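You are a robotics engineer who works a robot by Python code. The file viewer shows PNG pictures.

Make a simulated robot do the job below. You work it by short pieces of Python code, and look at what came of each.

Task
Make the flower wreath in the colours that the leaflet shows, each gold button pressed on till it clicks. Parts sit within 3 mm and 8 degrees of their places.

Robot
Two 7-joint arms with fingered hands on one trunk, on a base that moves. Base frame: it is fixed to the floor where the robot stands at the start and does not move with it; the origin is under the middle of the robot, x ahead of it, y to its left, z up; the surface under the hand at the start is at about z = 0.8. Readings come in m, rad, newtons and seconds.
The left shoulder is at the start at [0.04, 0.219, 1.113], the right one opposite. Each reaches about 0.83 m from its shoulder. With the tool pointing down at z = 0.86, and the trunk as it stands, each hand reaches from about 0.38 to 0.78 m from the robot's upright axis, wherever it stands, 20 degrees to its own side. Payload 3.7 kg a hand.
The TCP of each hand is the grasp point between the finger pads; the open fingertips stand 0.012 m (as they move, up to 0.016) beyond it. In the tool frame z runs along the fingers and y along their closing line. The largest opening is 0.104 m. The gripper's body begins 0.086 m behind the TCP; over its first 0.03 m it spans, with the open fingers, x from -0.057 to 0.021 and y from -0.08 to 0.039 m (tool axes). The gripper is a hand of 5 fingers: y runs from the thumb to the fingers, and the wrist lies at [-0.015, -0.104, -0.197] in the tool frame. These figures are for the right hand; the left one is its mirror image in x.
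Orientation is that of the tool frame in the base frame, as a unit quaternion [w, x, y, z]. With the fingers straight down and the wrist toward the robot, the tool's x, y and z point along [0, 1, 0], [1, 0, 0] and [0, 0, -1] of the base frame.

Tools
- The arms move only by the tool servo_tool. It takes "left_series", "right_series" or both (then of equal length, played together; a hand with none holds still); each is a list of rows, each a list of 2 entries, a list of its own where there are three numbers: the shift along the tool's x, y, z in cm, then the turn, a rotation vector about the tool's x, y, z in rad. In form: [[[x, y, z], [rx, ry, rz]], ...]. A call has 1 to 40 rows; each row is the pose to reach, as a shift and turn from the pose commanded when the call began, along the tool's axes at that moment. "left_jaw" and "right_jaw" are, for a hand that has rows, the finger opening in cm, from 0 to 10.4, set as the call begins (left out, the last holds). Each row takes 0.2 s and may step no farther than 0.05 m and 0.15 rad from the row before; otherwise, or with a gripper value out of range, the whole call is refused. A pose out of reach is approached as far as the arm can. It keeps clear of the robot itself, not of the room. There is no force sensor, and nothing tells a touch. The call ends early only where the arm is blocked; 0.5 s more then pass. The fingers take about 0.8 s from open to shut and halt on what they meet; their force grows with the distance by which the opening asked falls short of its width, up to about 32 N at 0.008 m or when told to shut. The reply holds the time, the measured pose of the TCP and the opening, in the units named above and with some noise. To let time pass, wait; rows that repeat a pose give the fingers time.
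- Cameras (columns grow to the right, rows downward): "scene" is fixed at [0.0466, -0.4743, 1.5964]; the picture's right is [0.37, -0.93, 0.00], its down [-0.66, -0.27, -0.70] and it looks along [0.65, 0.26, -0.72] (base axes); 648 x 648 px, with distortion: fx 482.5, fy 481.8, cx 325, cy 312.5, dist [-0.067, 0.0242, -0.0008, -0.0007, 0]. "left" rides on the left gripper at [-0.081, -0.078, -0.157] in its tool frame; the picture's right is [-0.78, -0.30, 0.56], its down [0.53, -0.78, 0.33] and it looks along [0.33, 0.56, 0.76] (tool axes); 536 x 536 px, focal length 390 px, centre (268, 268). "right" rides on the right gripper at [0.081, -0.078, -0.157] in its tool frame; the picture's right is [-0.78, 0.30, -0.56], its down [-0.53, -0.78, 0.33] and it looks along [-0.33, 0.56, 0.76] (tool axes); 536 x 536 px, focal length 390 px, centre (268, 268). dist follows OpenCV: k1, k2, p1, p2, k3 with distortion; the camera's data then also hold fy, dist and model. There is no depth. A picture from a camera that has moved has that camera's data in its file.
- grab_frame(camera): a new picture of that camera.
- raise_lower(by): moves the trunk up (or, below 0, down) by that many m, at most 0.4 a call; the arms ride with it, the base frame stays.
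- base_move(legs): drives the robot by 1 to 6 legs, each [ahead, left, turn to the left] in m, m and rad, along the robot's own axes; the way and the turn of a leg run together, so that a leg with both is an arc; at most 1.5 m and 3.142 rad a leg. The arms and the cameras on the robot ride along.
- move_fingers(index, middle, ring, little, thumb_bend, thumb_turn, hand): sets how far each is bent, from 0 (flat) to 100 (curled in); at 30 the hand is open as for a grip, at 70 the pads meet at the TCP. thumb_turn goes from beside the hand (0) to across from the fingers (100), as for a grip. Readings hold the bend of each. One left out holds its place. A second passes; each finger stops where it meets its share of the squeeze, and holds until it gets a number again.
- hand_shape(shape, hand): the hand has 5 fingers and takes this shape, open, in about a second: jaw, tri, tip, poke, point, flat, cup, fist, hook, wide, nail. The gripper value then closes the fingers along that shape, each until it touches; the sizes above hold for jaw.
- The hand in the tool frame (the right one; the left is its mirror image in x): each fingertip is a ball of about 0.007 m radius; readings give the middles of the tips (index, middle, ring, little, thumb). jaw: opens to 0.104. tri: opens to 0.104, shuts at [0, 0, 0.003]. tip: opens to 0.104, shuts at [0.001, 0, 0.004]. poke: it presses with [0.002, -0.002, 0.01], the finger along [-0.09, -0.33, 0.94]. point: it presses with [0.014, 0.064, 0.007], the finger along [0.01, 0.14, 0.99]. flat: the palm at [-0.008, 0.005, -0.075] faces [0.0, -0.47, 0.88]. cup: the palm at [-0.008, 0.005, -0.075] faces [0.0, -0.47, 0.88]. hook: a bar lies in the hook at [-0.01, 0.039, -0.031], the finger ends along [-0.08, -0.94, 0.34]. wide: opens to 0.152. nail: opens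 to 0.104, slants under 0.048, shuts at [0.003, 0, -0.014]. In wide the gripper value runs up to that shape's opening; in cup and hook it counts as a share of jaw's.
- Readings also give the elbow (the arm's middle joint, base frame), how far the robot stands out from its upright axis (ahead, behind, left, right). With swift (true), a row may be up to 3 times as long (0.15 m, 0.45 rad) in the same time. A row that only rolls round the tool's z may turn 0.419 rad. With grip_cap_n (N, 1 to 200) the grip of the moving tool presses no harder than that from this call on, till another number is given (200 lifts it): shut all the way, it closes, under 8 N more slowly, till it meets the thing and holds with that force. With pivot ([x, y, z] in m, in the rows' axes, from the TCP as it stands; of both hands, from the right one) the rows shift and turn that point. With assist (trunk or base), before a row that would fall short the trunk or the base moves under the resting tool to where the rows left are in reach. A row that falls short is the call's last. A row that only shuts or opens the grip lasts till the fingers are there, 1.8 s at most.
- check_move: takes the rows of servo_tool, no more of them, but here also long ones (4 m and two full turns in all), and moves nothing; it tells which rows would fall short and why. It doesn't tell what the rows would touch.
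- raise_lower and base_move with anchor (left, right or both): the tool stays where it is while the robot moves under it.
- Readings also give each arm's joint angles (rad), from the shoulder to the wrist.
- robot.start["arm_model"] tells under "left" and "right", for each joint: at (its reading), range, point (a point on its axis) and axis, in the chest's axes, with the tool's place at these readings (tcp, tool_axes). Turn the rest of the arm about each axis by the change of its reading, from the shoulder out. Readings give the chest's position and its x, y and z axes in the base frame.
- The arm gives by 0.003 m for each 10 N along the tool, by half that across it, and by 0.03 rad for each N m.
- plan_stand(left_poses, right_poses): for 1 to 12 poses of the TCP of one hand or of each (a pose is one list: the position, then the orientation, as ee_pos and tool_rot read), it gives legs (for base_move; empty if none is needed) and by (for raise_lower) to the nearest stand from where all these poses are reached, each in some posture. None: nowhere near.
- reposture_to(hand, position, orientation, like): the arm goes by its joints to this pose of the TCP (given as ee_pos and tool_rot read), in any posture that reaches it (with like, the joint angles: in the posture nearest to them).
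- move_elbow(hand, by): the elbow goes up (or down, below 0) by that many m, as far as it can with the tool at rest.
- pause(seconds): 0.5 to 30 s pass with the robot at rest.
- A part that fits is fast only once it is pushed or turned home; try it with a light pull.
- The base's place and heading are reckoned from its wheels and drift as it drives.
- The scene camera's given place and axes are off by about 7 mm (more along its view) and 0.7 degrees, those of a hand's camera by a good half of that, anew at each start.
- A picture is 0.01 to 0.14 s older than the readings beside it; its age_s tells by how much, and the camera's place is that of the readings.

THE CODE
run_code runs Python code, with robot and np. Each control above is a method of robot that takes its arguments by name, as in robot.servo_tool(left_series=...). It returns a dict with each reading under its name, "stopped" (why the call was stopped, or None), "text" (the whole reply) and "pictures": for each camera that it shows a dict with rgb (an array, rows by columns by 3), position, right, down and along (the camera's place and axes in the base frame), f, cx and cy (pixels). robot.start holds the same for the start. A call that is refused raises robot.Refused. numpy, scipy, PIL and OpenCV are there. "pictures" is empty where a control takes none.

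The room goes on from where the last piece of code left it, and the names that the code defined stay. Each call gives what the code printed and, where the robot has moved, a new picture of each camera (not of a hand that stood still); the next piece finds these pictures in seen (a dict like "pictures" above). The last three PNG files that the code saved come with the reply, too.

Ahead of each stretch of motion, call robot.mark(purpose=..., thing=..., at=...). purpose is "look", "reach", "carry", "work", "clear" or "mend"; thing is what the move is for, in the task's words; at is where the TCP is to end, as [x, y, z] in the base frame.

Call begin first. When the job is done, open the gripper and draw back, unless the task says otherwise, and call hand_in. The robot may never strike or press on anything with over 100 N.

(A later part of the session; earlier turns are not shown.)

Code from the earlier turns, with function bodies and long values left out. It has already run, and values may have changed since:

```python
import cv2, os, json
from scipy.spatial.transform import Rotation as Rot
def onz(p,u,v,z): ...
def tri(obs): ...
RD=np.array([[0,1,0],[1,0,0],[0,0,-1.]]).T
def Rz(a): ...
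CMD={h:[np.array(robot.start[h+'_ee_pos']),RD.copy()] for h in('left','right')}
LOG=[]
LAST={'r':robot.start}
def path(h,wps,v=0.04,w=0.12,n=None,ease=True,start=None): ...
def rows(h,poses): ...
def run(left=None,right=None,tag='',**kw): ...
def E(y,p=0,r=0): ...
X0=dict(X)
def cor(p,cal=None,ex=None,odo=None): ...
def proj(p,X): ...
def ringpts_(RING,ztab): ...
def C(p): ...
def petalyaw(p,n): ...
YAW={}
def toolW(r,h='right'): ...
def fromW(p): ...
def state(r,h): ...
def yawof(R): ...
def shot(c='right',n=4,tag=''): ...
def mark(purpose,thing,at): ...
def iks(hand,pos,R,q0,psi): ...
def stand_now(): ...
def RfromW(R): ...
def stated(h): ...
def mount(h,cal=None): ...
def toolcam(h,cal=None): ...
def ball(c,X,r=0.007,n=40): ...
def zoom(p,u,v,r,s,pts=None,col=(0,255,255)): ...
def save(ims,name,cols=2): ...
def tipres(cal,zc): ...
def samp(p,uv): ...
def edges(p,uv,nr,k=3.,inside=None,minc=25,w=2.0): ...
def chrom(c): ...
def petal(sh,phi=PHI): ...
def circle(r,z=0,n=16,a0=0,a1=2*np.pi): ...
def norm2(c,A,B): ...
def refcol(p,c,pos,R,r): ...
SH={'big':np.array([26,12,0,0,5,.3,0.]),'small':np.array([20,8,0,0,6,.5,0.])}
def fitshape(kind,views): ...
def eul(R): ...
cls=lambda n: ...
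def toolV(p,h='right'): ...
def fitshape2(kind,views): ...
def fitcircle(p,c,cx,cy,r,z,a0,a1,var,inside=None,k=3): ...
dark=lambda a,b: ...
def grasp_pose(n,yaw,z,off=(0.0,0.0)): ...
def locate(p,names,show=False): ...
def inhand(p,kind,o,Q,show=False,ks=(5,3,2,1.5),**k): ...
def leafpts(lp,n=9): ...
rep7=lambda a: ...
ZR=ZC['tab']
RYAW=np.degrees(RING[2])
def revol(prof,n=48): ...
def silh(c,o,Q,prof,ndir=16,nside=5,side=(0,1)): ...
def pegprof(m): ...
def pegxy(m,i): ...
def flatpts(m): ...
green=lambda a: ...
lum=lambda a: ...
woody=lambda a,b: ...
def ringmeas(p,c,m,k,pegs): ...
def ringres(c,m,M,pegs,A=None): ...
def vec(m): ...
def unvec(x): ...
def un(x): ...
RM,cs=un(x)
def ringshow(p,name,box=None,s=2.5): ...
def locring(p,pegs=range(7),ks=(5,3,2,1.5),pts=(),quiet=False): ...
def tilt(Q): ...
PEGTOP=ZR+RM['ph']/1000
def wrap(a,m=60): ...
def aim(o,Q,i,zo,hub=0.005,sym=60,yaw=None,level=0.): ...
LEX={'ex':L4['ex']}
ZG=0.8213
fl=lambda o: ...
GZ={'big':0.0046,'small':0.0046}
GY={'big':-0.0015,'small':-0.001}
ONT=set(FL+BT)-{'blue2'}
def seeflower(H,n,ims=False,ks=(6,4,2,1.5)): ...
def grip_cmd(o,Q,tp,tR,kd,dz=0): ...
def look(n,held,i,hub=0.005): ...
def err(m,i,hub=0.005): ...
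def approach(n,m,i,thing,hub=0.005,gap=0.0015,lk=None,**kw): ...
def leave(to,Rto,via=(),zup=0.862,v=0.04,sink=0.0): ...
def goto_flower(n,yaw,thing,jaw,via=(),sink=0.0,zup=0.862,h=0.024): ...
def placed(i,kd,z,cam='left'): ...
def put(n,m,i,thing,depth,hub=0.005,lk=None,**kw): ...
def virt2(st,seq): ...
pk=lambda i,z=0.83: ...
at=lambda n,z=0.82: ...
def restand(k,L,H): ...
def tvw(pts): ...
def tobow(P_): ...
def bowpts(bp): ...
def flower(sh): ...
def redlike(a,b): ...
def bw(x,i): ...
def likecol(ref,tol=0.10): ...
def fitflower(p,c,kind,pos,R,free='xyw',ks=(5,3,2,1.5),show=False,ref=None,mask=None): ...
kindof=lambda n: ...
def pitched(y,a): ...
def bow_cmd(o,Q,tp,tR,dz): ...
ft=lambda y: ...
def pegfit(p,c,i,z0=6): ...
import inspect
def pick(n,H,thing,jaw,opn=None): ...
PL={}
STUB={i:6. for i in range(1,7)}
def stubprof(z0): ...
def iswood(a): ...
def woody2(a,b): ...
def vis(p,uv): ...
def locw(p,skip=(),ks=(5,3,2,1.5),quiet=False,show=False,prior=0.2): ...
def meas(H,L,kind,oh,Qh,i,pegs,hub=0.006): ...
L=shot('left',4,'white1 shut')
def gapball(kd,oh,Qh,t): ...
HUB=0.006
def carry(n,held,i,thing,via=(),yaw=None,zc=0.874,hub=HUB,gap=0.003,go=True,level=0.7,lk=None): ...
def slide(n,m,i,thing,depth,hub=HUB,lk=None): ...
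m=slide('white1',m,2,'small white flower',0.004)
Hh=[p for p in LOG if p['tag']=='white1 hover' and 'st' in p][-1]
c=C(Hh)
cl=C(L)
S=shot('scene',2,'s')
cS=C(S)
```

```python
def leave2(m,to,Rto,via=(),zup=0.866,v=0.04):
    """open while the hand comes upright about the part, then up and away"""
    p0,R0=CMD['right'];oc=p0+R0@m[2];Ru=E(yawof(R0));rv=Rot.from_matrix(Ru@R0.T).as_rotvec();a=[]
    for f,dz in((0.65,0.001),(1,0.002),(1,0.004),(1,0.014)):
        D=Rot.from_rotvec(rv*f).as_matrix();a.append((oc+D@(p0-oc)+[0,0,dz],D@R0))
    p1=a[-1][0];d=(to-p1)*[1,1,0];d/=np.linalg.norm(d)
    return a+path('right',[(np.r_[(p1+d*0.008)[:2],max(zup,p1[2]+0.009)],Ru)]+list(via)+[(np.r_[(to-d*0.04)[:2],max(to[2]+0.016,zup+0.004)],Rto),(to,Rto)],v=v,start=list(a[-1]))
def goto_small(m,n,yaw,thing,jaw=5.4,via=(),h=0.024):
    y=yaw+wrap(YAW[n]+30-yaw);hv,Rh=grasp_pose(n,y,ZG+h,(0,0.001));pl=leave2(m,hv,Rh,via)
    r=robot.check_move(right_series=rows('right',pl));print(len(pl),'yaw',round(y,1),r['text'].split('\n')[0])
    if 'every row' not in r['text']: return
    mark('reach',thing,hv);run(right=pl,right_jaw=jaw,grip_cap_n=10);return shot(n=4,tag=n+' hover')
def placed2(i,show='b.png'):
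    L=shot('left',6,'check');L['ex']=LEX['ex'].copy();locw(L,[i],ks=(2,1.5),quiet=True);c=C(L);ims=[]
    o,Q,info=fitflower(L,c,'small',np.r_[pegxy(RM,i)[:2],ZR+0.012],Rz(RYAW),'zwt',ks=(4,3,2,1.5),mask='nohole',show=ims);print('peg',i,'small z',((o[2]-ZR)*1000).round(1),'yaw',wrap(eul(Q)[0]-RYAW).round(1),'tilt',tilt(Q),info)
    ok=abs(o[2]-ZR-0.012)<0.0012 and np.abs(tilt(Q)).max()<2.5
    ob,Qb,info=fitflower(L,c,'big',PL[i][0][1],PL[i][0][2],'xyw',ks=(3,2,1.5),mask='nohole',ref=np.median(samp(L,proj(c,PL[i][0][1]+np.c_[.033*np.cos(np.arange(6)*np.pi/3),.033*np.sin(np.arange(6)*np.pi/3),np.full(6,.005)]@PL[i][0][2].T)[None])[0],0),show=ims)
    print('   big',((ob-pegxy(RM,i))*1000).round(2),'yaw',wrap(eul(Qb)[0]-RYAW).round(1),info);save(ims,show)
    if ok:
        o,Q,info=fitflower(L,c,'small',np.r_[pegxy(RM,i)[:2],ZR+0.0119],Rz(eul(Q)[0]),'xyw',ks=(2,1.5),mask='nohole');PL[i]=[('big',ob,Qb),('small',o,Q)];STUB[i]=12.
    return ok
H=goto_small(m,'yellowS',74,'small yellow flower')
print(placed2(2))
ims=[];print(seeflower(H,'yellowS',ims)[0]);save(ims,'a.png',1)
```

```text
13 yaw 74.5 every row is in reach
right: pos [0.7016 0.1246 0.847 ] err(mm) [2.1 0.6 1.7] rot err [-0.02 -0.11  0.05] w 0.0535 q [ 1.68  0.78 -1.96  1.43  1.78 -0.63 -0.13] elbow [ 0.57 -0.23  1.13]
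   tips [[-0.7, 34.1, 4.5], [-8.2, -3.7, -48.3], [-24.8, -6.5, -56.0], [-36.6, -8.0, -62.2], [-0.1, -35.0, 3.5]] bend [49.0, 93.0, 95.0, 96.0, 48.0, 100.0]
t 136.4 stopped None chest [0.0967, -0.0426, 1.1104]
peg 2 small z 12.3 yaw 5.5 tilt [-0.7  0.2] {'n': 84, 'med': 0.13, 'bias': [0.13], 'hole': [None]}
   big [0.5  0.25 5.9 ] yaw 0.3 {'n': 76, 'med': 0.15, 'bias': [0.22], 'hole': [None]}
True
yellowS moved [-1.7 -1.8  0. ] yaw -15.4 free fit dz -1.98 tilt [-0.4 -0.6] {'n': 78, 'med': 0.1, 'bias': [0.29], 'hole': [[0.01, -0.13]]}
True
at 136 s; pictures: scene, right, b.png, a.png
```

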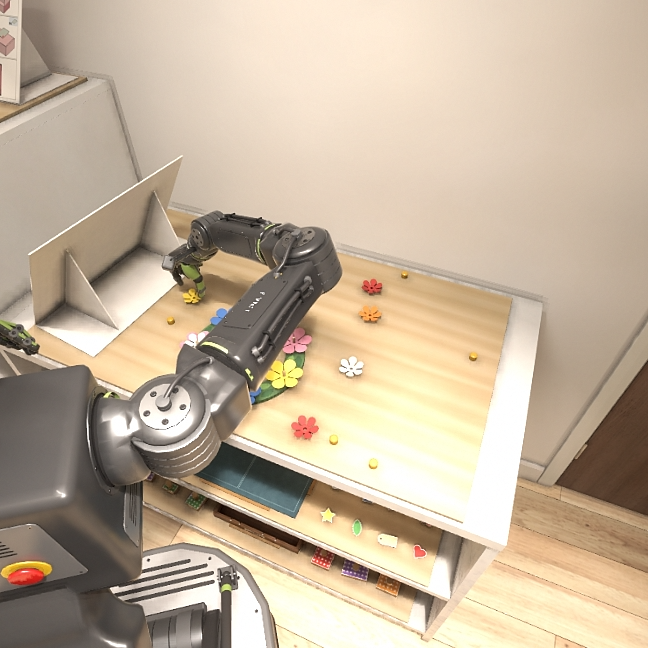

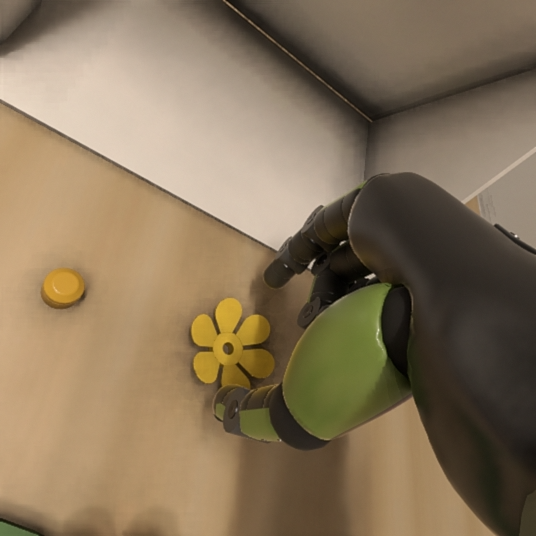

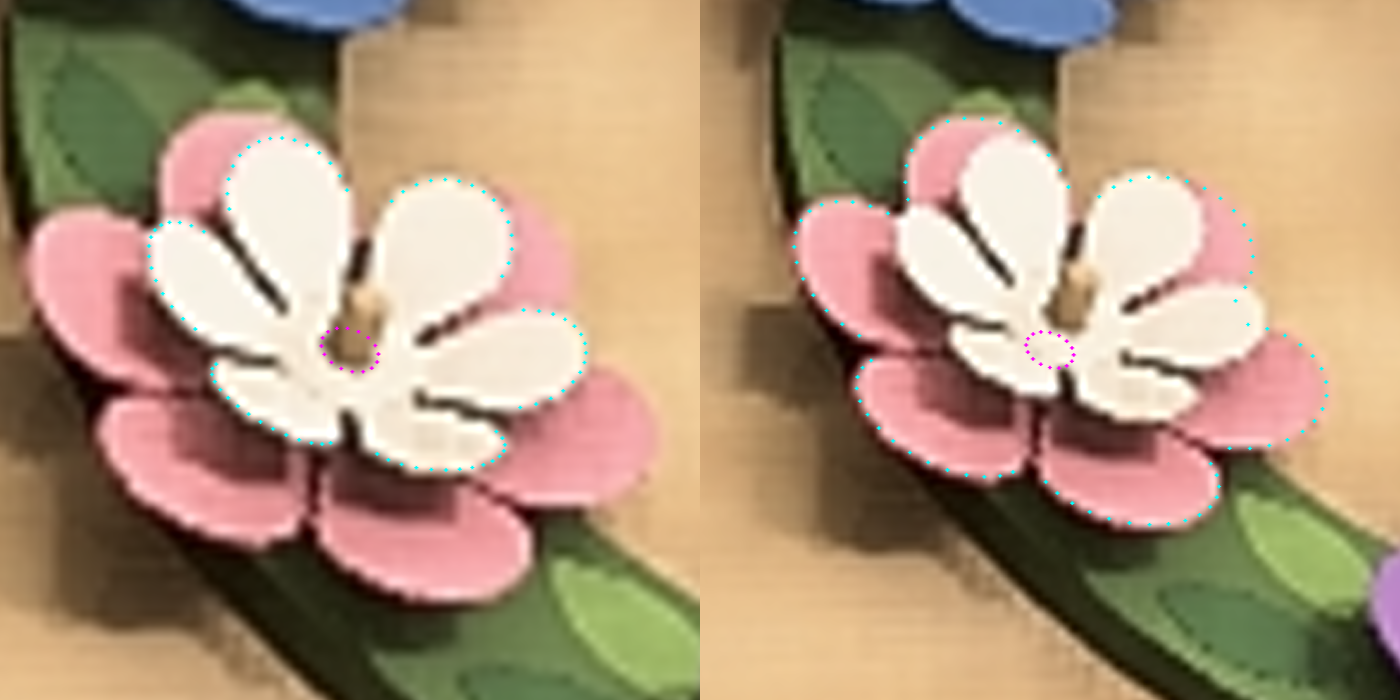

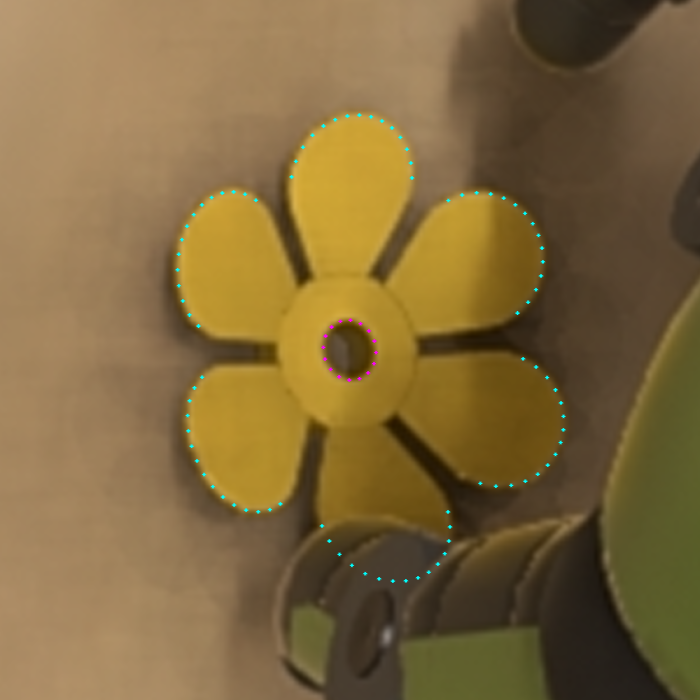

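```python
from scipy.optimize import brentq
def contact_half(kd,z,rad=0.007,th=0.001):
    ph=np.linspace(-2.2,2.2,300);P=petal(SH[kd],ph)@Rz(30).T;P[:,2]-=th
    # ball centre height over the hub top = z(tool) - 3.5mm
    return brentq(lambda r:np.linalg.norm(P-[r,0,z-0.0035],axis=1).min()-rad,P[:,0].max()-0.004,0.06)*1000
for kd in('big','small'):
    print(kd,[(z,round(2*contact_half(kd,z/1000),1)) for z in(7,6,5,4,3,2.5)])
for p in LOG:
    if p['cam']=='right' and 'r' in p and 'right_fingertips' in p['r'] and any(t in p['tag'] for t in('shut','over peg','hover','down')):
        t=np.array(p['r']['right_fingertips'])*1000;print(p['tag'],p['r']['right_shape'],round(t[0,1]-t[4,1],1),t[0,1].round(1),t[4,1].round(1),p['r']['right_gripper_width'])
```

```text
big [(7, 73.5), (6, 73.4), (5, 72.9), (4, 72.0), (3, 70.7), (2.5, 69.8)]
small [(7, 55.0), (6, 54.5), (5, 53.7), (4, 52.5), (3, 50.9), (2.5, 50.0)]
blue2 hover tri 118.4 58.7 -59.7 0.1025
blue2 down tri 93.5 46.4 -47.1 0.0789
blue2 shut tri 77.8 33.8 -44.0 0.0611
blue2 down2 tip 85.8 41.7 -44.1 0.0694
blue2 shut2 tip 69.6 32.9 -36.7 0.0551
blue2 down3 tip 85.6 42.3 -43.3 0.0674
blue2 down4 tip 85.7 42.3 -43.4 0.0674
blue2 shut3 tip 71.7 33.7 -38.0 0.0572
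blue2 over peg tip 70.4 32.4 -38.0 0.0551
pink2 hover tip 85.4 42.4 -43.0 0.0719
pink2 down tip 85.4 42.4 -43.0 0.0715
pink2 shut tip 71.8 35.8 -36.0 0.0577
pink2 over peg tip 70.1 34.9 -35.2 0.0538
pink2 over peg tip 70.1 34.9 -35.2 0.0548
pink2 over peg tip 70.8 34.9 -35.9 0.0547
yellowB hover tip 84.3 42.1 -42.2 0.0706
yellowB down tip 84.3 42.1 -42.2 0.0706
yellowB shut tip 69.9 32.8 -37.1 0.0557
yellowB over peg tip 68.5 32.1 -36.4 0.0532
yellowB over peg tip 70.4 33.2 -37.2 0.0543
yellowB over peg tip 69.2 33.2 -36.0 0.0542
purple hover tip 85.0 42.3 -42.7 0.069
purple down tip 85.0 42.3 -42.7 0.069
purple shut tip 68.9 32.7 -36.2 0.0551
purple over peg tip 68.7 32.7 -36.0 0.0537
purple over peg tip 68.7 32.7 -36.0 0.0541
purple over peg tip 70.4 35.6 -34.8 0.0546
bow hover tip 84.1 41.5 -42.6 0.0684
bow hover F tip 84.1 41.5 -42.6 0.0684
bow down tip 57.4 28.2 -29.2 0.0428
bow shut tip 33.3 16.1 -17.2 0.0222
bow over peg tip 31.5 15.4 -16.1 0.0181
bow over peg tip 31.5 15.4 -16.1 0.0181
bow over peg tip 31.5 15.4 -16.1 0.0181
blue1 hover tip 51.4 25.5 -25.9 0.0356
blue1 down tip 85.0 42.6 -42.4 0.0702
blue1 shut tip 70.0 35.2 -34.8 0.0563
blue1 over peg tip 67.8 33.7 -34.1 0.053
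blue1 over peg tip 71.3 36.0 -35.3 0.0545
blue1 over peg tip 67.3 34.0 -33.3 0.0529
pink1 hover tip 85.0 41.3 -43.7 0.0681
pink1 down tip 85.0 41.3 -43.7 0.0681
pink1 shut tip 71.2 33.5 -37.7 0.0551
pink1 over peg tip 70.5 32.8 -37.7 0.0551
pink1 over peg tip 70.5 32.8 -37.7 0.0552
pink1 over peg tip 70.3 34.0 -36.3 0.0555
white1 hover tip 85.1 41.8 -43.3 0.0753
white1 down tip 67.4 33.5 -33.9 0.0514
white1 shut tip 48.3 22.4 -25.9 0.0371
white1 shut b tip 48.3 22.4 -25.9 0.0371
white1 over peg tip 44.5 20.9 -23.6 0.0295
white1 over peg tip 44.5 20.9 -23.6 0.0295
white1 over peg tip 44.5 20.9 -23.6 0.0295
yellowS hover tip 69.1 34.1 -35.0 0.0535
at 136 s; pictures: none, as the robot has not moved
```

```python
def pick(n,H,thing,jaw,opn=None,cap=3):
    kd=kindof(n);ok,o,Q,tp,tR=seeflower(H,n)
    if not ok: print('NOT SEEN WELL');return
    o=X0[n].copy()
    g,Rg=grip_cmd(o,Q,tp,tR,kd,-0.0003);mark('reach',thing,g);kw={} if opn is None else dict(right_jaw=opn)
    run(right=path('right',[(g+[0,0,0.014],Rg),(g,Rg)],v=0.009 if opn is None else 0.007),**kw);H=shot(n=3,tag=n+' down')
    ok,o,Q,tp,tR=seeflower(H,n);o=X0[n].copy();oh=tR.T@(o-tp);print('in tool',(oh*1000).round(2))
    if not ok or np.abs(oh[:2]-[0,GY[kd]]).max()>0.0035: print('CHECK');return
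    g,Rg=grip_cmd(o,Q,tp,tR,kd,-0.0002)
    if abs(g[2]-CMD['right'][0][2])<0.0005: g[2]=CMD['right'][0][2]
    print('correct',((g-CMD['right'][0])*1000).round(1))
    run(right=[(g,Rg)]*3,right_jaw=jaw,grip_cap_n=cap);H=shot(n=3,tag=n+' shut');ims=[]
    oh,Qh,info=inhand(H,kd,oh,tR.T@Q,ims);print('held',(oh*1000).round(2),'normal',Qh[:,2].round(3),eul(RD@Qh),info);save(ims,'a.png',1)
    return oh,Qh
print(X0['yellowS'],X0['white1'],X0['pink1'])
GZ['small']=0.0050;GY['small']=-0.0007
held=pick('yellowS',H,'small yellow flower',3.7,cap=1.5)
```

```text
[0.6976 0.1213 0.8175] [0.806  0.0771 0.8175] [0.9073 0.022  0.8174]
yellowS moved [-0.  0.  0.] yaw -15.4 free fit dz -1.99 tilt [-0.4 -0.6] {'n': 78, 'med': 0.1, 'bias': [0.29], 'hole': [[0.01, -0.12]]}
right: pos [0.7005 0.1222 0.8219] err(mm) [1.6 1.5 1.1] rot err [ 0.08 -0.24  0.02] w 0.0535 q [ 1.66  0.78 -2.01  1.42  1.78 -0.56 -0.14] elbow [ 0.57 -0.23  1.12]
   tips [[-0.7, 34.1, 4.5], [-8.2, -3.7, -48.3], [-24.8, -6.5, -56.0], [-36.6, -8.0, -62.2], [-0.1, -35.0, 3.5]] bend [49.0, 93.0, 95.0, 96.0, 48.0, 100.0]
t 137.5 stopped None chest [0.0972, -0.0439, 1.1077]
yellowS moved [1.5 0.8 0. ] yaw -15.4 free fit dz -1.03 tilt [-0.3 -0.5] {'n': 75, 'med': 0.14, 'bias': [0.25], 'hole': [[0.04, -0.15]]}
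in tool [-0.5  -0.6   4.97]
correct [0.2 0.  0. ]
right: pos [0.7004 0.1219 0.822 ] err(mm) [1.3 1.1 1.2] rot err [-0.05 -0.34 -0.08] w 0.0393 q [ 1.66  0.78 -2.01  1.42  1.78 -0.56 -0.14] elbow [ 0.57 -0.23  1.12]
   tips [[-0.1, 26.7, 3.8], [-8.2, -3.7, -48.3], [-24.8, -6.5, -56.0], [-36.6, -8.0, -62.2], [-0.1, -27.9, 3.8]] bend [54.0, 94.0, 95.0, 96.0, 55.0, 100.0]
t 138.5 stopped None chest [0.0971, -0.0439, 1.1077]
held [-0.21  0.31  6.64] normal [ 0.001 -0.013 -1.   ] [-90.9  -0.    0.8] {'n': 63, 'med': 0.13, 'bias': [0.28], 'hole': [[-0.04, -0.34]]}
at 138 s; pictures: scene, right, a.png
```

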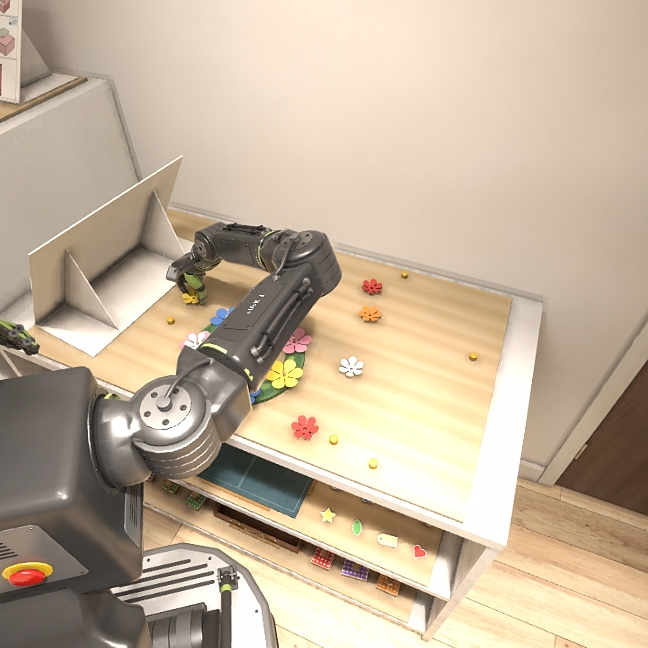

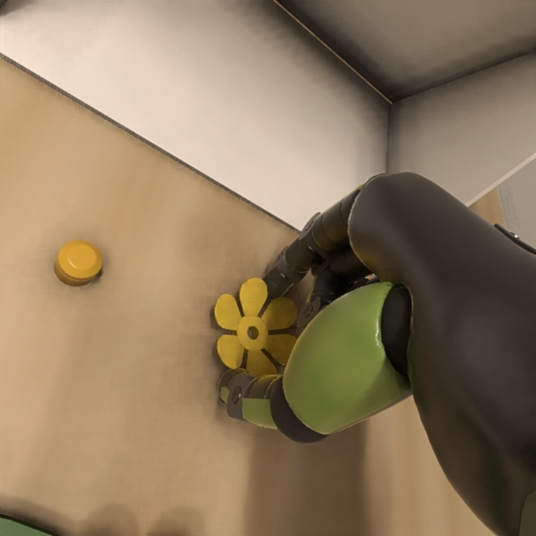

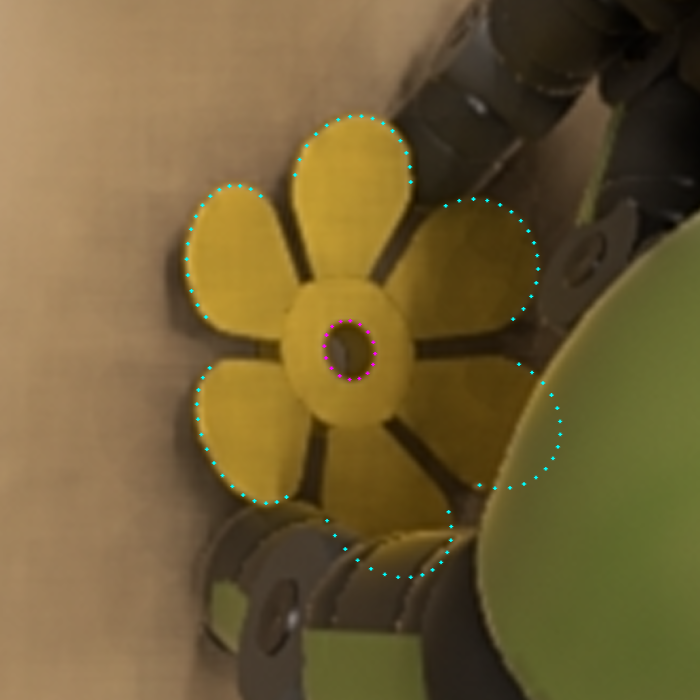

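```python
H0=[p for p in LOG if p['tag']=='yellowS shut'][-1];H=shot(n=4,tag='yellowS shut b');print(H['rd'].keys(),H0['rd'].get('time_s'),H['rd'].get('time_s'))
d=np.abs(H['rgb'].astype(float)-H0['rgb']).max(2);t=dict(H);t['rgb']=np.repeat(np.clip(d*6,0,255).astype(np.uint8)[...,None],3,2)
save([zoom(H,265,330,90,4),zoom(t,265,330,90,4)],'b.png');print(inhand(H,'small',*held))
```

```text
dict_keys(['stopped', 'taken']) None None
(array([-0.0001,  0.0002,  0.0064]), array([[-0.9999, -0.0155, -0.0002],
       [-0.0155,  0.9998, -0.0121],
       [ 0.0003, -0.0121, -0.9999]]), {'n': 62, 'med': 0.12, 'bias': [0.26], 'hole': [[-0.03, -0.26]]})
at 138 s; pictures: b.png
```

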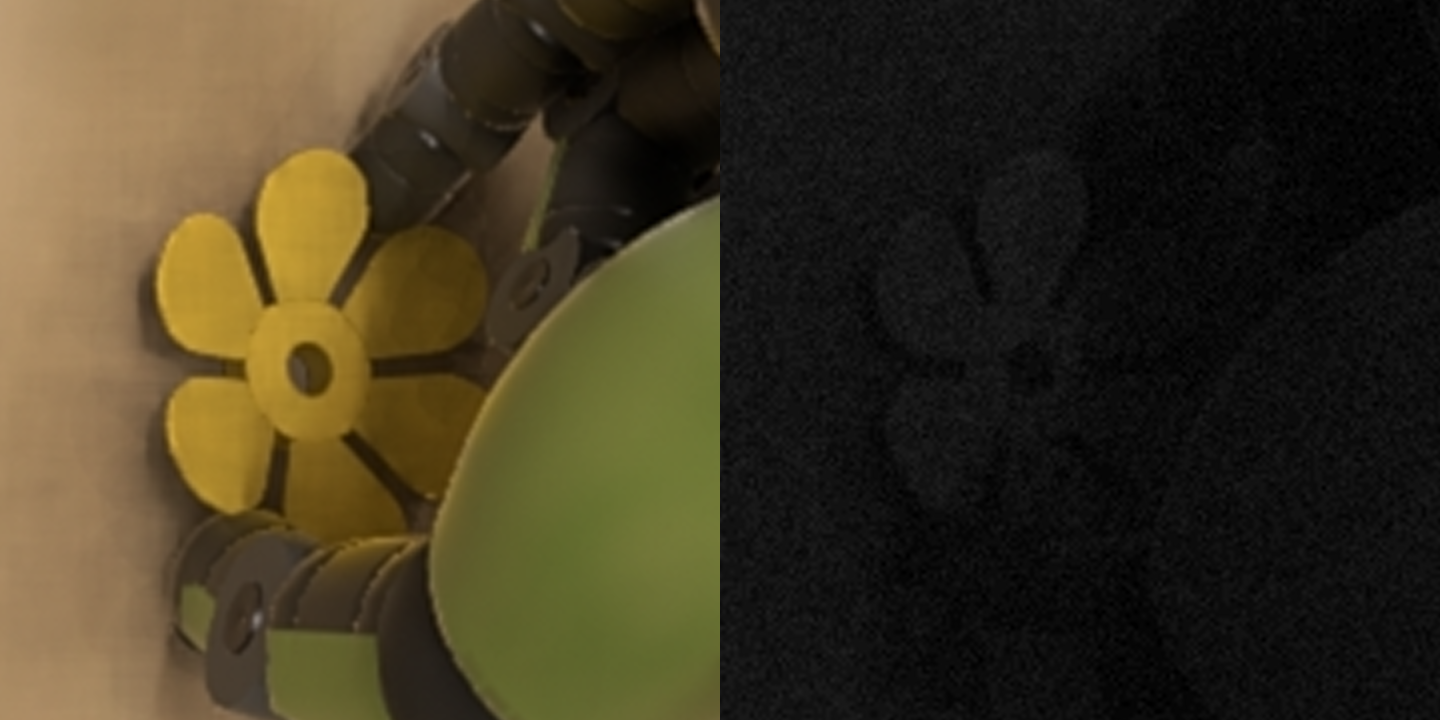

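```python
def carry(n,held,i,thing,via=(),yaw=None,zc=0.874,hub=HUB,gap=0.003,go=True,level=0.7,lk=None,lifted=False):
    oh,Qh=held;p0,R0=CMD['right'];y=yawof(R0) if yaw is None else yaw
    y=y+wrap(RYAW-eul(E(y)@Qh)[0]);nn=(E(y)@Qh)[:,2];Rg=cv2.Rodrigues(np.cross(nn,[0,0,1.])*(level if nn[2]<0.9985 else 0))[0]@E(y);bot=oh-hub*Qh[:,2]
    g=np.r_[pegxy(RM,i)[:2],PEGTOP+gap]-Rg@bot
    lift=[] if lifted else [(p0+[0,0,0.003],R0),(p0+[0,0,0.010],R0)];d=(g-p0)*[1,1,0];d/=np.linalg.norm(d)
    wp=[(np.r_[(p0+d*0.012)[:2],0.857],R0)]+list(via)+[(np.r_[(g-d*0.035)[:2],zc],Rg),(g+[0,0,0.012],Rg)]
    pl=lift+path('right',wp,v=0.04,start=list(lift[-1]) if lift else None)+[(g+[0,0,0.005],Rg),(g,Rg)]
    r=robot.check_move(right_series=rows('right',pl));print(len(pl),'yaw',round(y,1),r['text'].split('\n')[0])
    if 'every row' not in r['text'] or not go: return
    mark('carry',thing,g);run(right=pl)
    return (lk or look)(n,held,i,hub)
p0,R0=CMD['right'];mark('carry','small yellow flower',np.r_[pegxy(RM,3)[:2],0.855])
run(right=[(p0+[0,0,0.003],R0),(p0+[0,0,0.011],R0)]);H=shot(n=3,tag='yellowS lifted');ims=[]
oh,Qh,info=inhand(H,'small',*held,ims);print((oh*1000).round(2),Qh[:,2].round(3),info);save(ims,'b.png',1)
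if info['n']>40 and abs(oh[2]-0.004)<0.004:
    ONT.discard('yellowS');held=(oh,Qh);m=carry('yellowS',held,3,'small yellow flower',yaw=89,lifted=True)
```

```text
right: pos [0.699  0.1204 0.8324] err(mm) [-0.1 -0.4  0.6] rot err [ 0.08 -0.24 -0.08] w 0.0392 q [ 1.68  0.79 -2.    1.43  1.78 -0.59 -0.13] elbow [ 0.57 -0.23  1.13]
   tips [[0.1, 25.2, 2.9], [-9.1, -4.2, -50.7], [-24.7, -7.5, -57.4], [-37.0, -7.9, -63.6], [-0.1, -27.9, 3.8]] bend [55.0, 95.0, 96.0, 98.0, 54.0, 100.0]
t 139.4 stopped None chest [0.097, -0.044, 1.1077]
[ 0.07 -0.25  4.93] [ 0.002 -0.033 -0.999] {'n': 63, 'med': 0.09, 'bias': [0.17], 'hole': [[0.14, -0.33]]}
10 yaw 89.5 every row is in reach
right: pos [ 0.4923 -0.0282  0.8537] err(mm) [-2.2 -0.4 -1.1] rot err [ 0.11 -0.23 -0.19] w 0.0359 q [ 1.83  1.42 -2.1   2.37  1.39 -0.71  0.02] elbow [ 0.49 -0.41  1.12]
   tips [[0.5, 25.6, 5.9], [-8.8, -3.8, -49.3], [-24.7, -7.5, -57.4], [-37.0, -9.0, -62.9], [-0.5, -27.0, 3.0]] bend [54.0, 94.0, 96.0, 97.0, 55.0, 100.0]
t 141.7 stopped None chest [0.0954, -0.0438, 1.1103]
right wreath fit: n 138 of 146 med 0.18 ex [ 0.2 -1.2 -0.5 -1.4  1.  -1.3  0.2]
in hand [-0.4  0.5  6.4] {'n': 61, 'med': 0.1, 'bias': [0.27], 'hole': [[-0.33, -0.62]]}
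mono: bottom-peg [-2.32  1.69  1.81] yaw 0.1 tilt [-0.4 -2. ]
left wreath fit: n 557 of 678 med 0.18 ex [-0.1 -0.8 -1.  -0.1 -1.8  2.3  0.2]
stereo: bottom-peg [-2.7   0.89  2.89] yaw 0.1 tilt [-0.3 -1. ] {'n': 114, 'med': 0.16, 'bias': [0.35, 0.06], 'hole': [[-0.21, -0.21], [0.03, 0.25]]}
at 142 s; pictures: scene, right, b.png, a.png
```

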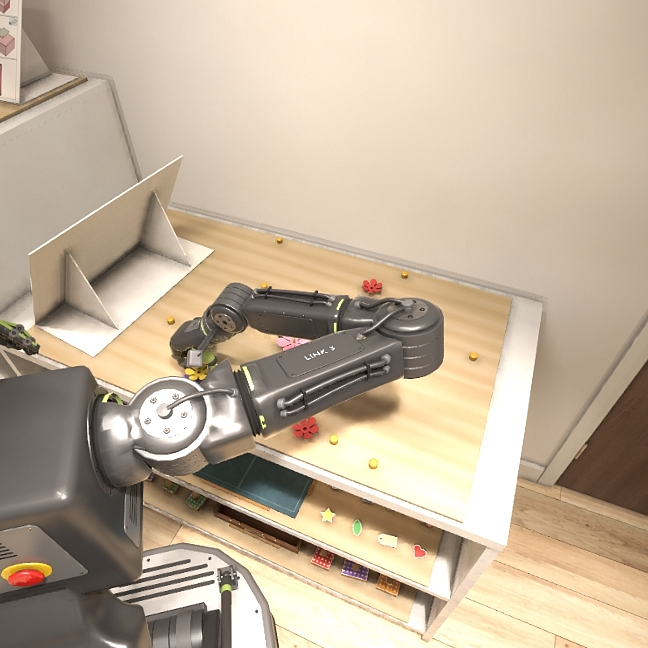

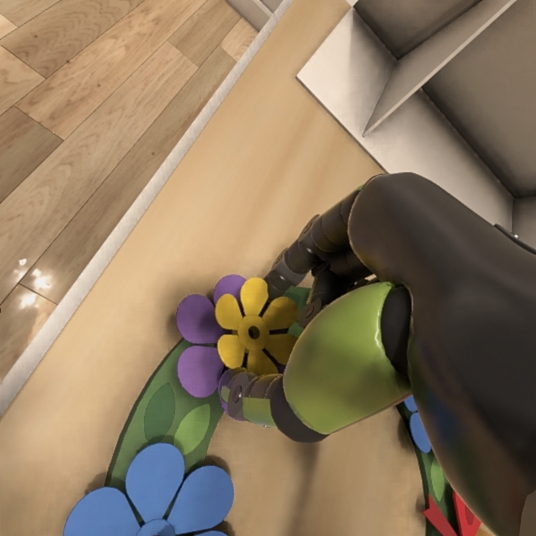

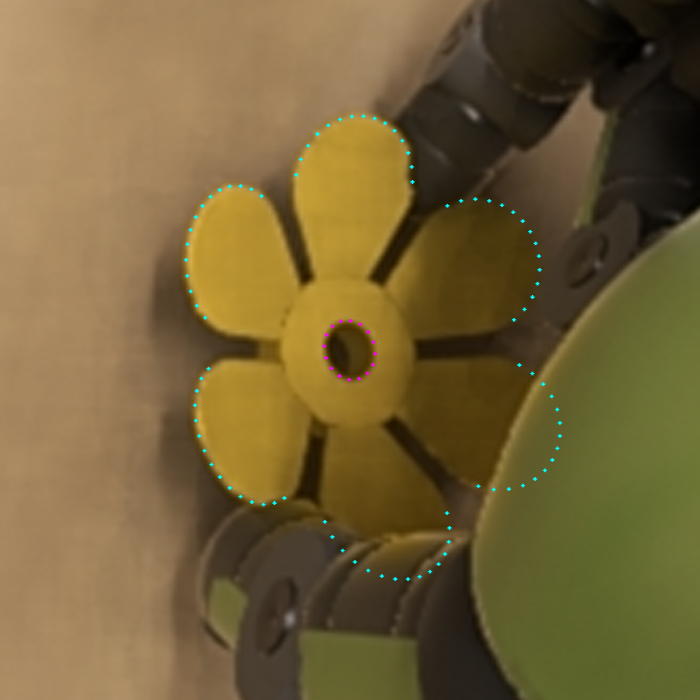

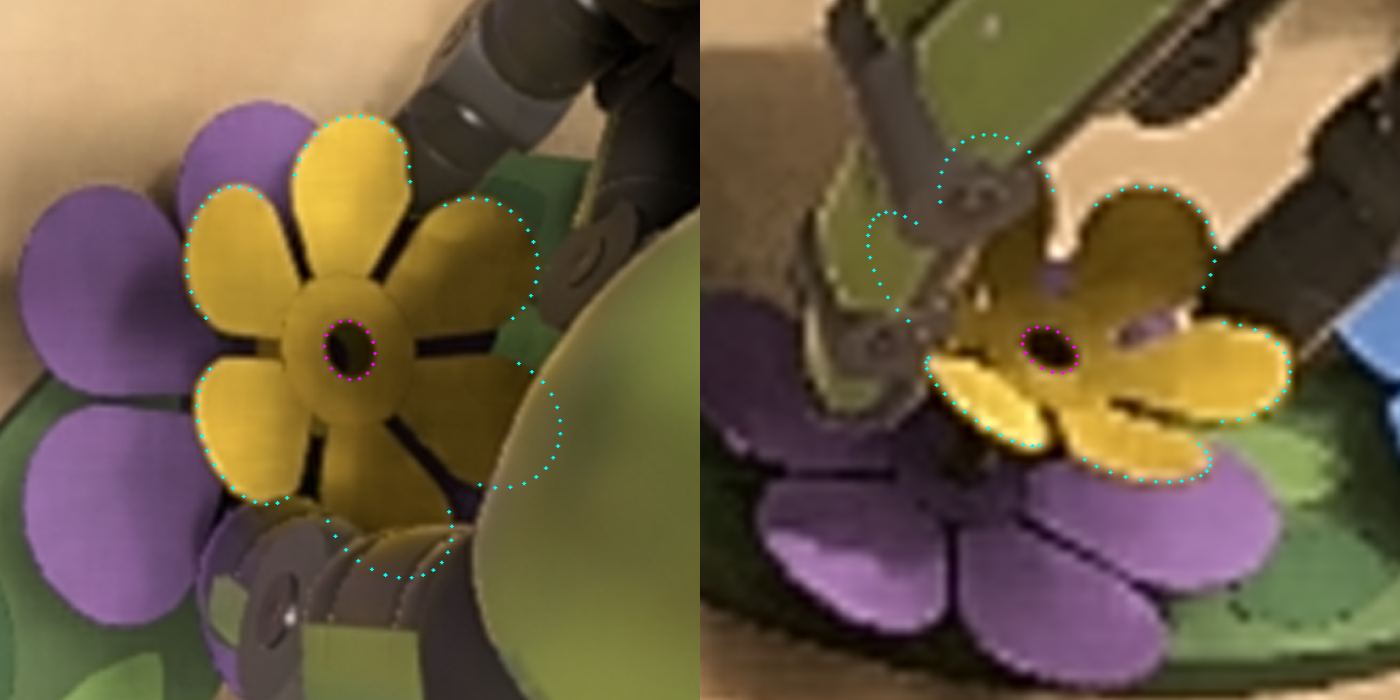

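```python
def put(n,m,i,thing,depth,hub=HUB,lk=None,**kw):
    for it in range(2):
        e=err(m,i,hub)
        if np.hypot(*e[:2])>1.3 or e[2]>4.5 or (it==0 and np.hypot(*e[:2])>0.8): m=approach(n,m,i,thing,hub,lk=lk,**kw)
    e=err(m,i,hub)
    if np.hypot(*e[:2])<1.3 and np.abs(tilt(m[1])).max()<5: m=slide(n,m,i,thing,depth,hub,lk=lk)
    else: print('NOT SLID')
    return m
m=put('yellowS',m,3,'small yellow flower',0.009)
```

```text
right: pos [ 0.4965 -0.0294  0.8531] err(mm) [-0.7 -0.7 -0.3] rot err [ 0.11 -0.23 -0.19] w 0.0359 q [ 1.83  1.42 -2.1   2.36  1.4  -0.7   0.  ] elbow [ 0.49 -0.41  1.12]
   tips [[0.5, 25.6, 5.9], [-8.8, -3.8, -49.3], [-24.7, -7.5, -57.4], [-37.0, -9.0, -62.9], [-0.5, -27.0, 3.0]] bend [54.0, 94.0, 96.0, 97.0, 55.0, 100.0]
t 142.4 stopped None chest [0.0953, -0.0439, 1.1103]
right wreath fit: n 147 of 154 med 0.17 ex [-0.3 -2.1  0.5 -2.1  1.7 -3.2  0.1]
in hand [-0.4  0.5  6.4] {'n': 63, 'med': 0.1, 'bias': [0.24], 'hole': [[-0.41, -0.68]]}
mono: bottom-peg [1.08 1.54 0.78] yaw 0.1 tilt [-0.2 -2.1]
left wreath fit: n 581 of 698 med 0.18 ex [ 0.  -0.9 -1.1 -0.3 -2.1  2.6  0.2]
stereo: bottom-peg [0.68 0.82 1.84] yaw 0.1 tilt [-0.2 -1.3] {'n': 113, 'med': 0.12, 'bias': [0.24, 0.2], 'hole': [[-0.3, -0.39], [0.03, 0.3]]}
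right: pos [ 0.4953 -0.0292  0.8414] err(mm) [-1.3  0.3 -1.2] rot err [ 0.11 -0.23 -0.07] w 0.0359 q [ 1.8   1.42 -2.11  2.35  1.36 -0.68  0.01] elbow [ 0.49 -0.42  1.11]
   tips [[0.5, 25.6, 5.9], [-8.8, -3.8, -49.3], [-24.7, -7.5, -57.4], [-37.0, -9.0, -62.9], [-0.5, -27.0, 3.0]] bend [54.0, 94.0, 96.0, 97.0, 55.0, 100.0]
t 143.7 stopped None chest [0.0952, -0.0439, 1.1103]
right wreath fit: n 120 of 126 med 0.15 ex [ 0.2 -0.8 -1.6 -2.9  1.3 -0.1  0.1]
in hand [-0.4  0.3  5.9] {'n': 59, 'med': 0.13, 'bias': [0.34], 'hole': [None]}
mono: bottom-peg [ 0.04  0.4  -9.48] yaw -0.2 tilt [-1.5 -1.6]
left wreath fit: n 563 of 680 med 0.18 ex [ 0.3 -0.6 -1.   0.3 -2.4  2.   0.2]
stereo: bottom-peg [-0.3  -0.05 -8.75] yaw 0.0 tilt [-1.3 -1.2] {'n': 115, 'med': 0.14, 'bias': [0.29, 0.16], 'hole': [None, [0.01, 0.54]]}
at 144 s; pictures: scene, right, a.png
```

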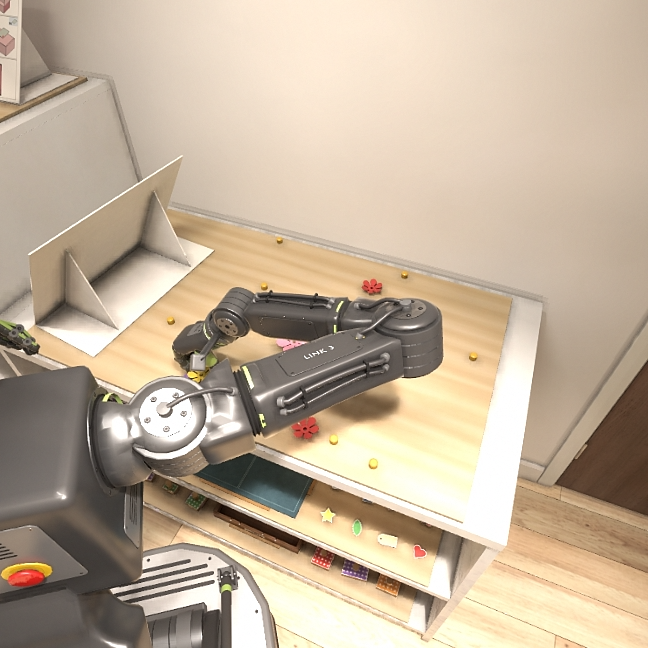

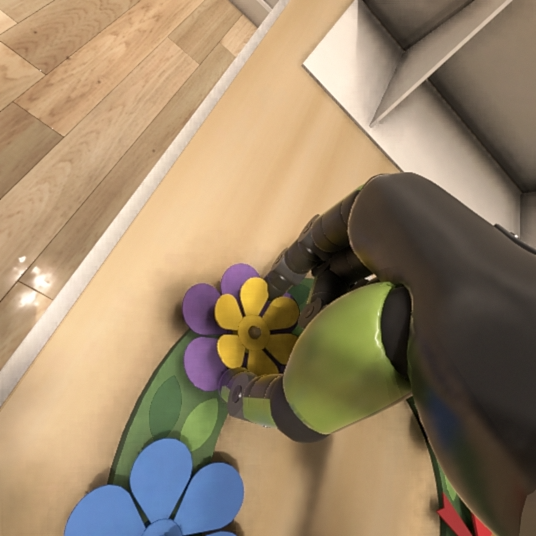

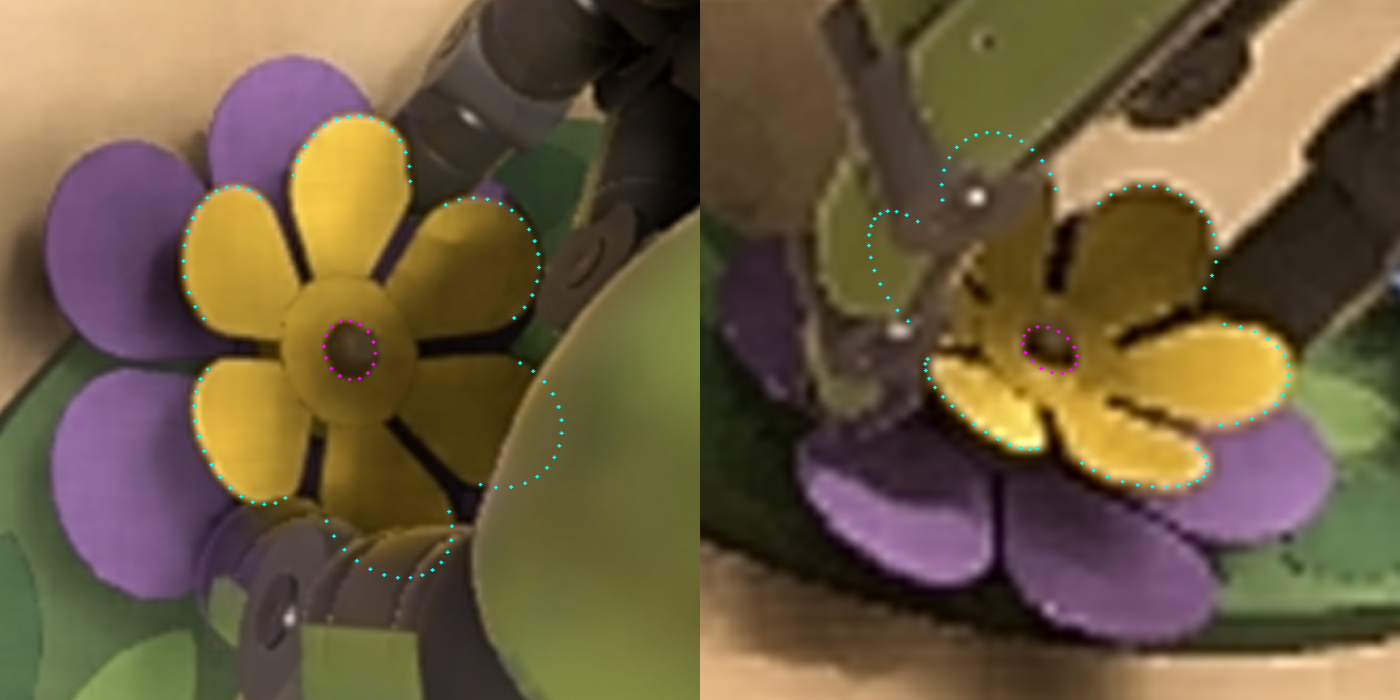

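```python
H=goto_small(m,'red2',70,'small red flower',jaw=5.2)
print(placed2(3))
ims=[];print(seeflower(H,'red2',ims)[0]);save(ims,'a.png',1)
```

```text
12 yaw 70.3 every row is in reach
right: pos [ 0.4701 -0.2629  0.8442] err(mm) [-0.  -1.8 -1.1] rot err [ 0.28 -0.4  -0.2 ] w 0.0525 q [ 1.74  2.45 -1.91  2.39  1.76 -1.01 -0.79] elbow [ 0.2  -0.51  1.06]
   tips [[0.2, 33.0, 3.8], [-8.9, -3.9, -46.8], [-25.1, -7.0, -56.2], [-36.4, -8.0, -62.6], [0.4, -33.4, 3.3]] bend [50.0, 93.0, 95.0, 96.0, 50.0, 100.0]
t 147.3 stopped None chest [0.0944, -0.045, 1.1077]
peg 3 small z 11.5 yaw 1.1 tilt [0.5 0.1] {'n': 87, 'med': 0.12, 'bias': [0.21], 'hole': [None]}
   big [0.01 0.03 5.9 ] yaw -0.9 {'n': 75, 'med': 0.14, 'bias': [0.14], 'hole': [None]}
True
red2 moved [-0.3 -1.2  0. ] yaw -19.5 free fit dz 0.04 tilt [0.4 0. ] {'n': 76, 'med': 0.08, 'bias': [0.04], 'hole': [[-0.38, -0.12]]}
True
at 147 s; pictures: scene, right, b.png, a.png
```

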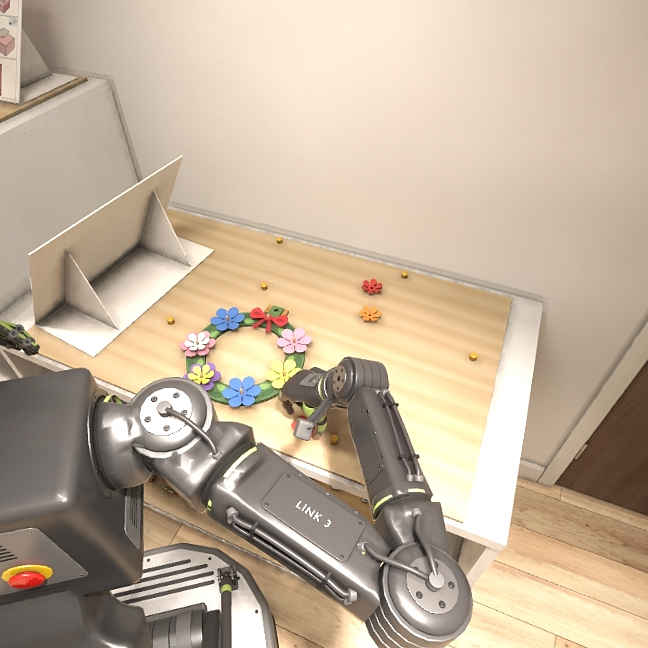

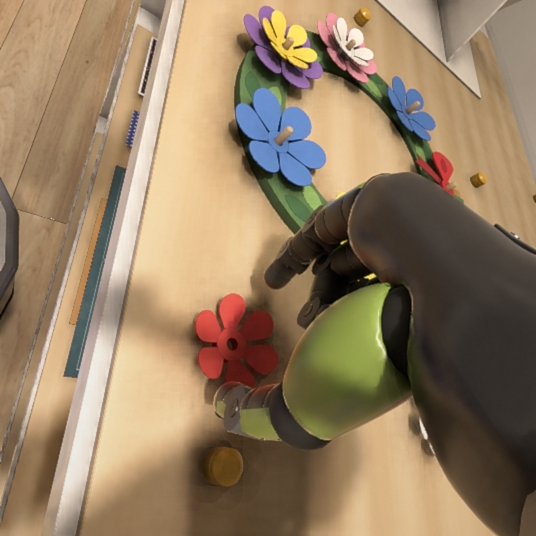

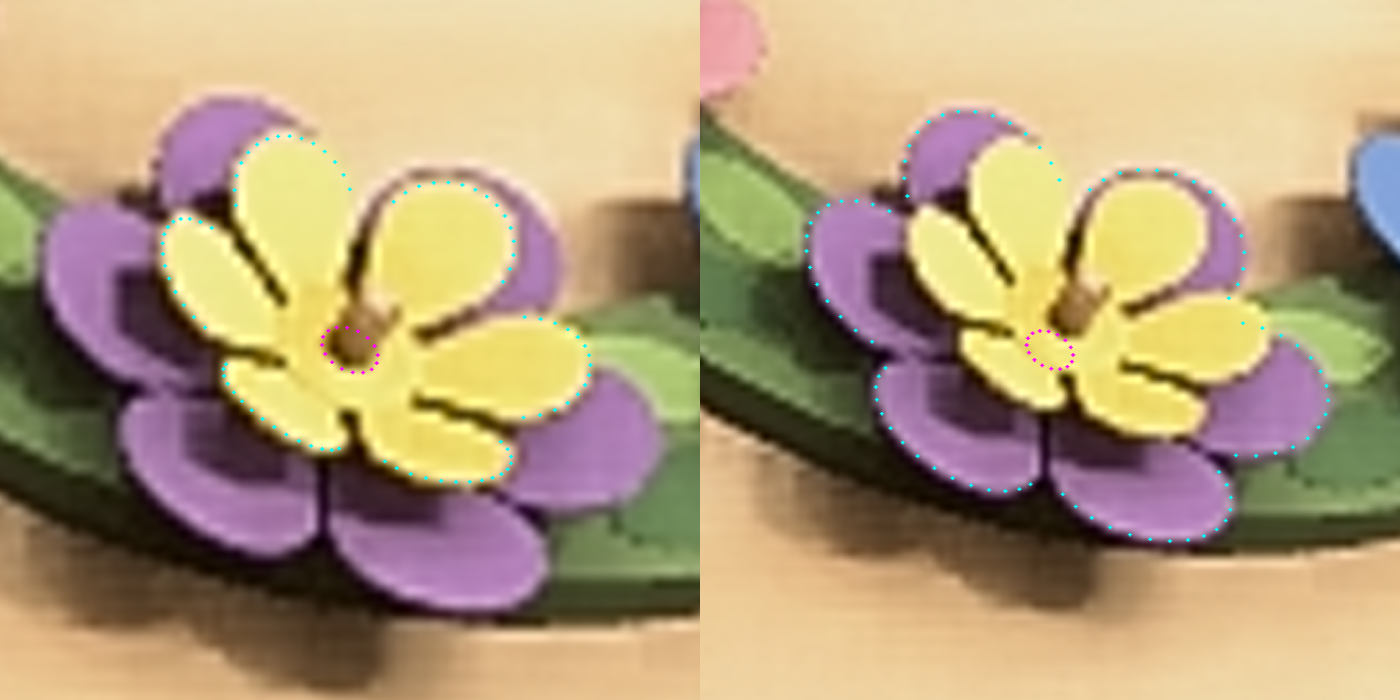

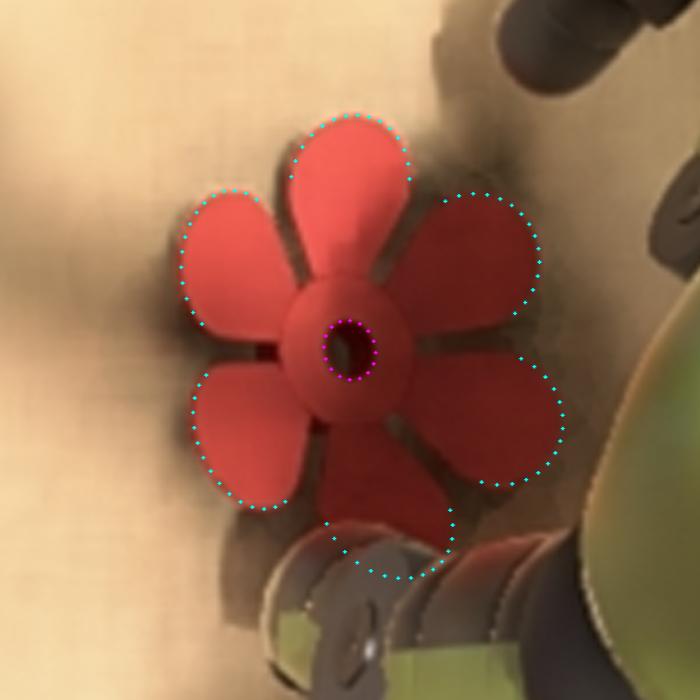

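```python
def heldok(held): return held is not None and np.abs(held[0][:2]).max()<0.003 and abs(held[1][2,2])>0.99
def gap():
    t=np.array(LAST['r']['right_fingertips']);return (t[0,1]-t[4,1])*1000
held=pick('red2',H,'small red flower',3.7,cap=1.5);print('gap',gap())
if heldok(held) and held[0][2]<0.0072:
    ONT.discard('red2');m=carry('red2',held,1,'small red flower',yaw=29,gap=0.0025)
```

```text
red2 moved [-0. -0.  0.] yaw -19.5 free fit dz 0.15 tilt [0.4 0.1] {'n': 76, 'med': 0.07, 'bias': [0.03], 'hole': [[-0.38, -0.11]]}
right: pos [ 0.4713 -0.262   0.8223] err(mm) [ 0.8 -0.1 -0.4] rot err [-0.08 -0.45 -0.05] w 0.0525 q [ 1.67  2.41 -1.97  2.37  1.74 -0.89 -0.82] elbow [ 0.21 -0.51  1.08]
   tips [[0.2, 33.0, 3.8], [-8.9, -3.9, -46.8], [-25.1, -7.0, -56.2], [-36.4, -8.0, -62.6], [0.4, -33.4, 3.3]] bend [50.0, 93.0, 95.0, 96.0, 50.0, 100.0]
t 148.3 stopped None chest [0.0951, -0.0459, 1.1065]
red2 moved [-0.6  0.5  0. ] yaw -19.8 free fit dz -0.24 tilt [-0.3  0. ] {'n': 65, 'med': 0.15, 'bias': [0.17], 'hole': [[0.04, 0.01]]}
in tool [-0.02 -2.63  5.87]
correct [-0.9 -1.7 -1.1]
right: pos [ 0.4713 -0.2633  0.8211] err(mm) [ 1.7  0.3 -0.6] rot err [-0.27 -0.19 -0.1 ] w 0.0393 q [ 1.66  2.4  -1.99  2.36  1.72 -0.87 -0.82] elbow [ 0.21 -0.51  1.09]
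   tips [[-0.6, 26.4, 3.9], [-9.1, -4.5, -49.3], [-25.2, -6.8, -58.8], [-36.0, -8.2, -64.0], [0.2, -28.0, 3.6]] bend [55.0, 94.0, 96.0, 98.0, 56.0, 100.0]
t 149.3 stopped None chest [0.0947, -0.0451, 1.1121]
held [ 0.18 -0.48  4.15] normal [-0.    -0.009 -1.   ] [-90.6   0.    0.5] {'n': 56, 'med': 0.12, 'bias': [0.02], 'hole': [[0.13, -0.19]]}
gap 54.400000000000006
14 yaw 29.1 every row is in reach
right: pos [0.6543 0.0041 0.8537] err(mm) [-1.3 -0.5  0.1] rot err [ 0.18 -0.37  0.03] w 0.0364 q [ 1.65  1.14 -1.87  2.06  0.85 -1.07  1.26] elbow [ 0.54 -0.34  1.12]
   tips [[-0.5, 25.1, 4.6], [-9.1, -4.5, -49.3], [-24.9, -6.6, -56.7], [-36.0, -8.4, -63.8], [-0.8, -26.9, 3.7]] bend [55.0, 94.0, 96.0, 97.0, 57.0, 100.0]
t 153.2 stopped None chest [0.0966, -0.0445, 1.1119]
right wreath fit: n 233 of 257 med 0.15 ex [ 0.   0.2  0.  -4.1 -0.5 -1.1  0.2]
in hand [-0.7  0.6  5.5] {'n': 55, 'med': 0.1, 'bias': [0.3], 'hole': [[-0.72, -0.86]]}
mono: bottom-peg [-0.76  0.63  2.94] yaw 0.2 tilt [-1.3 -1.4]
left wreath fit: n 848 of 943 med 0.14 ex [-0.7  1.  -0.8 -0.2 -2.1  1.9  0.2]
stereo: bottom-peg [-2.01  0.8   4.77] yaw 0.1 tilt [-1.1 -0.8] {'n': 111, 'med': 0.14, 'bias': [-0.13, 0.09], 'hole': [[-0.62, -0.7], [-0.37, 0.06]]}
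at 153 s; pictures: scene, right, a.png
```

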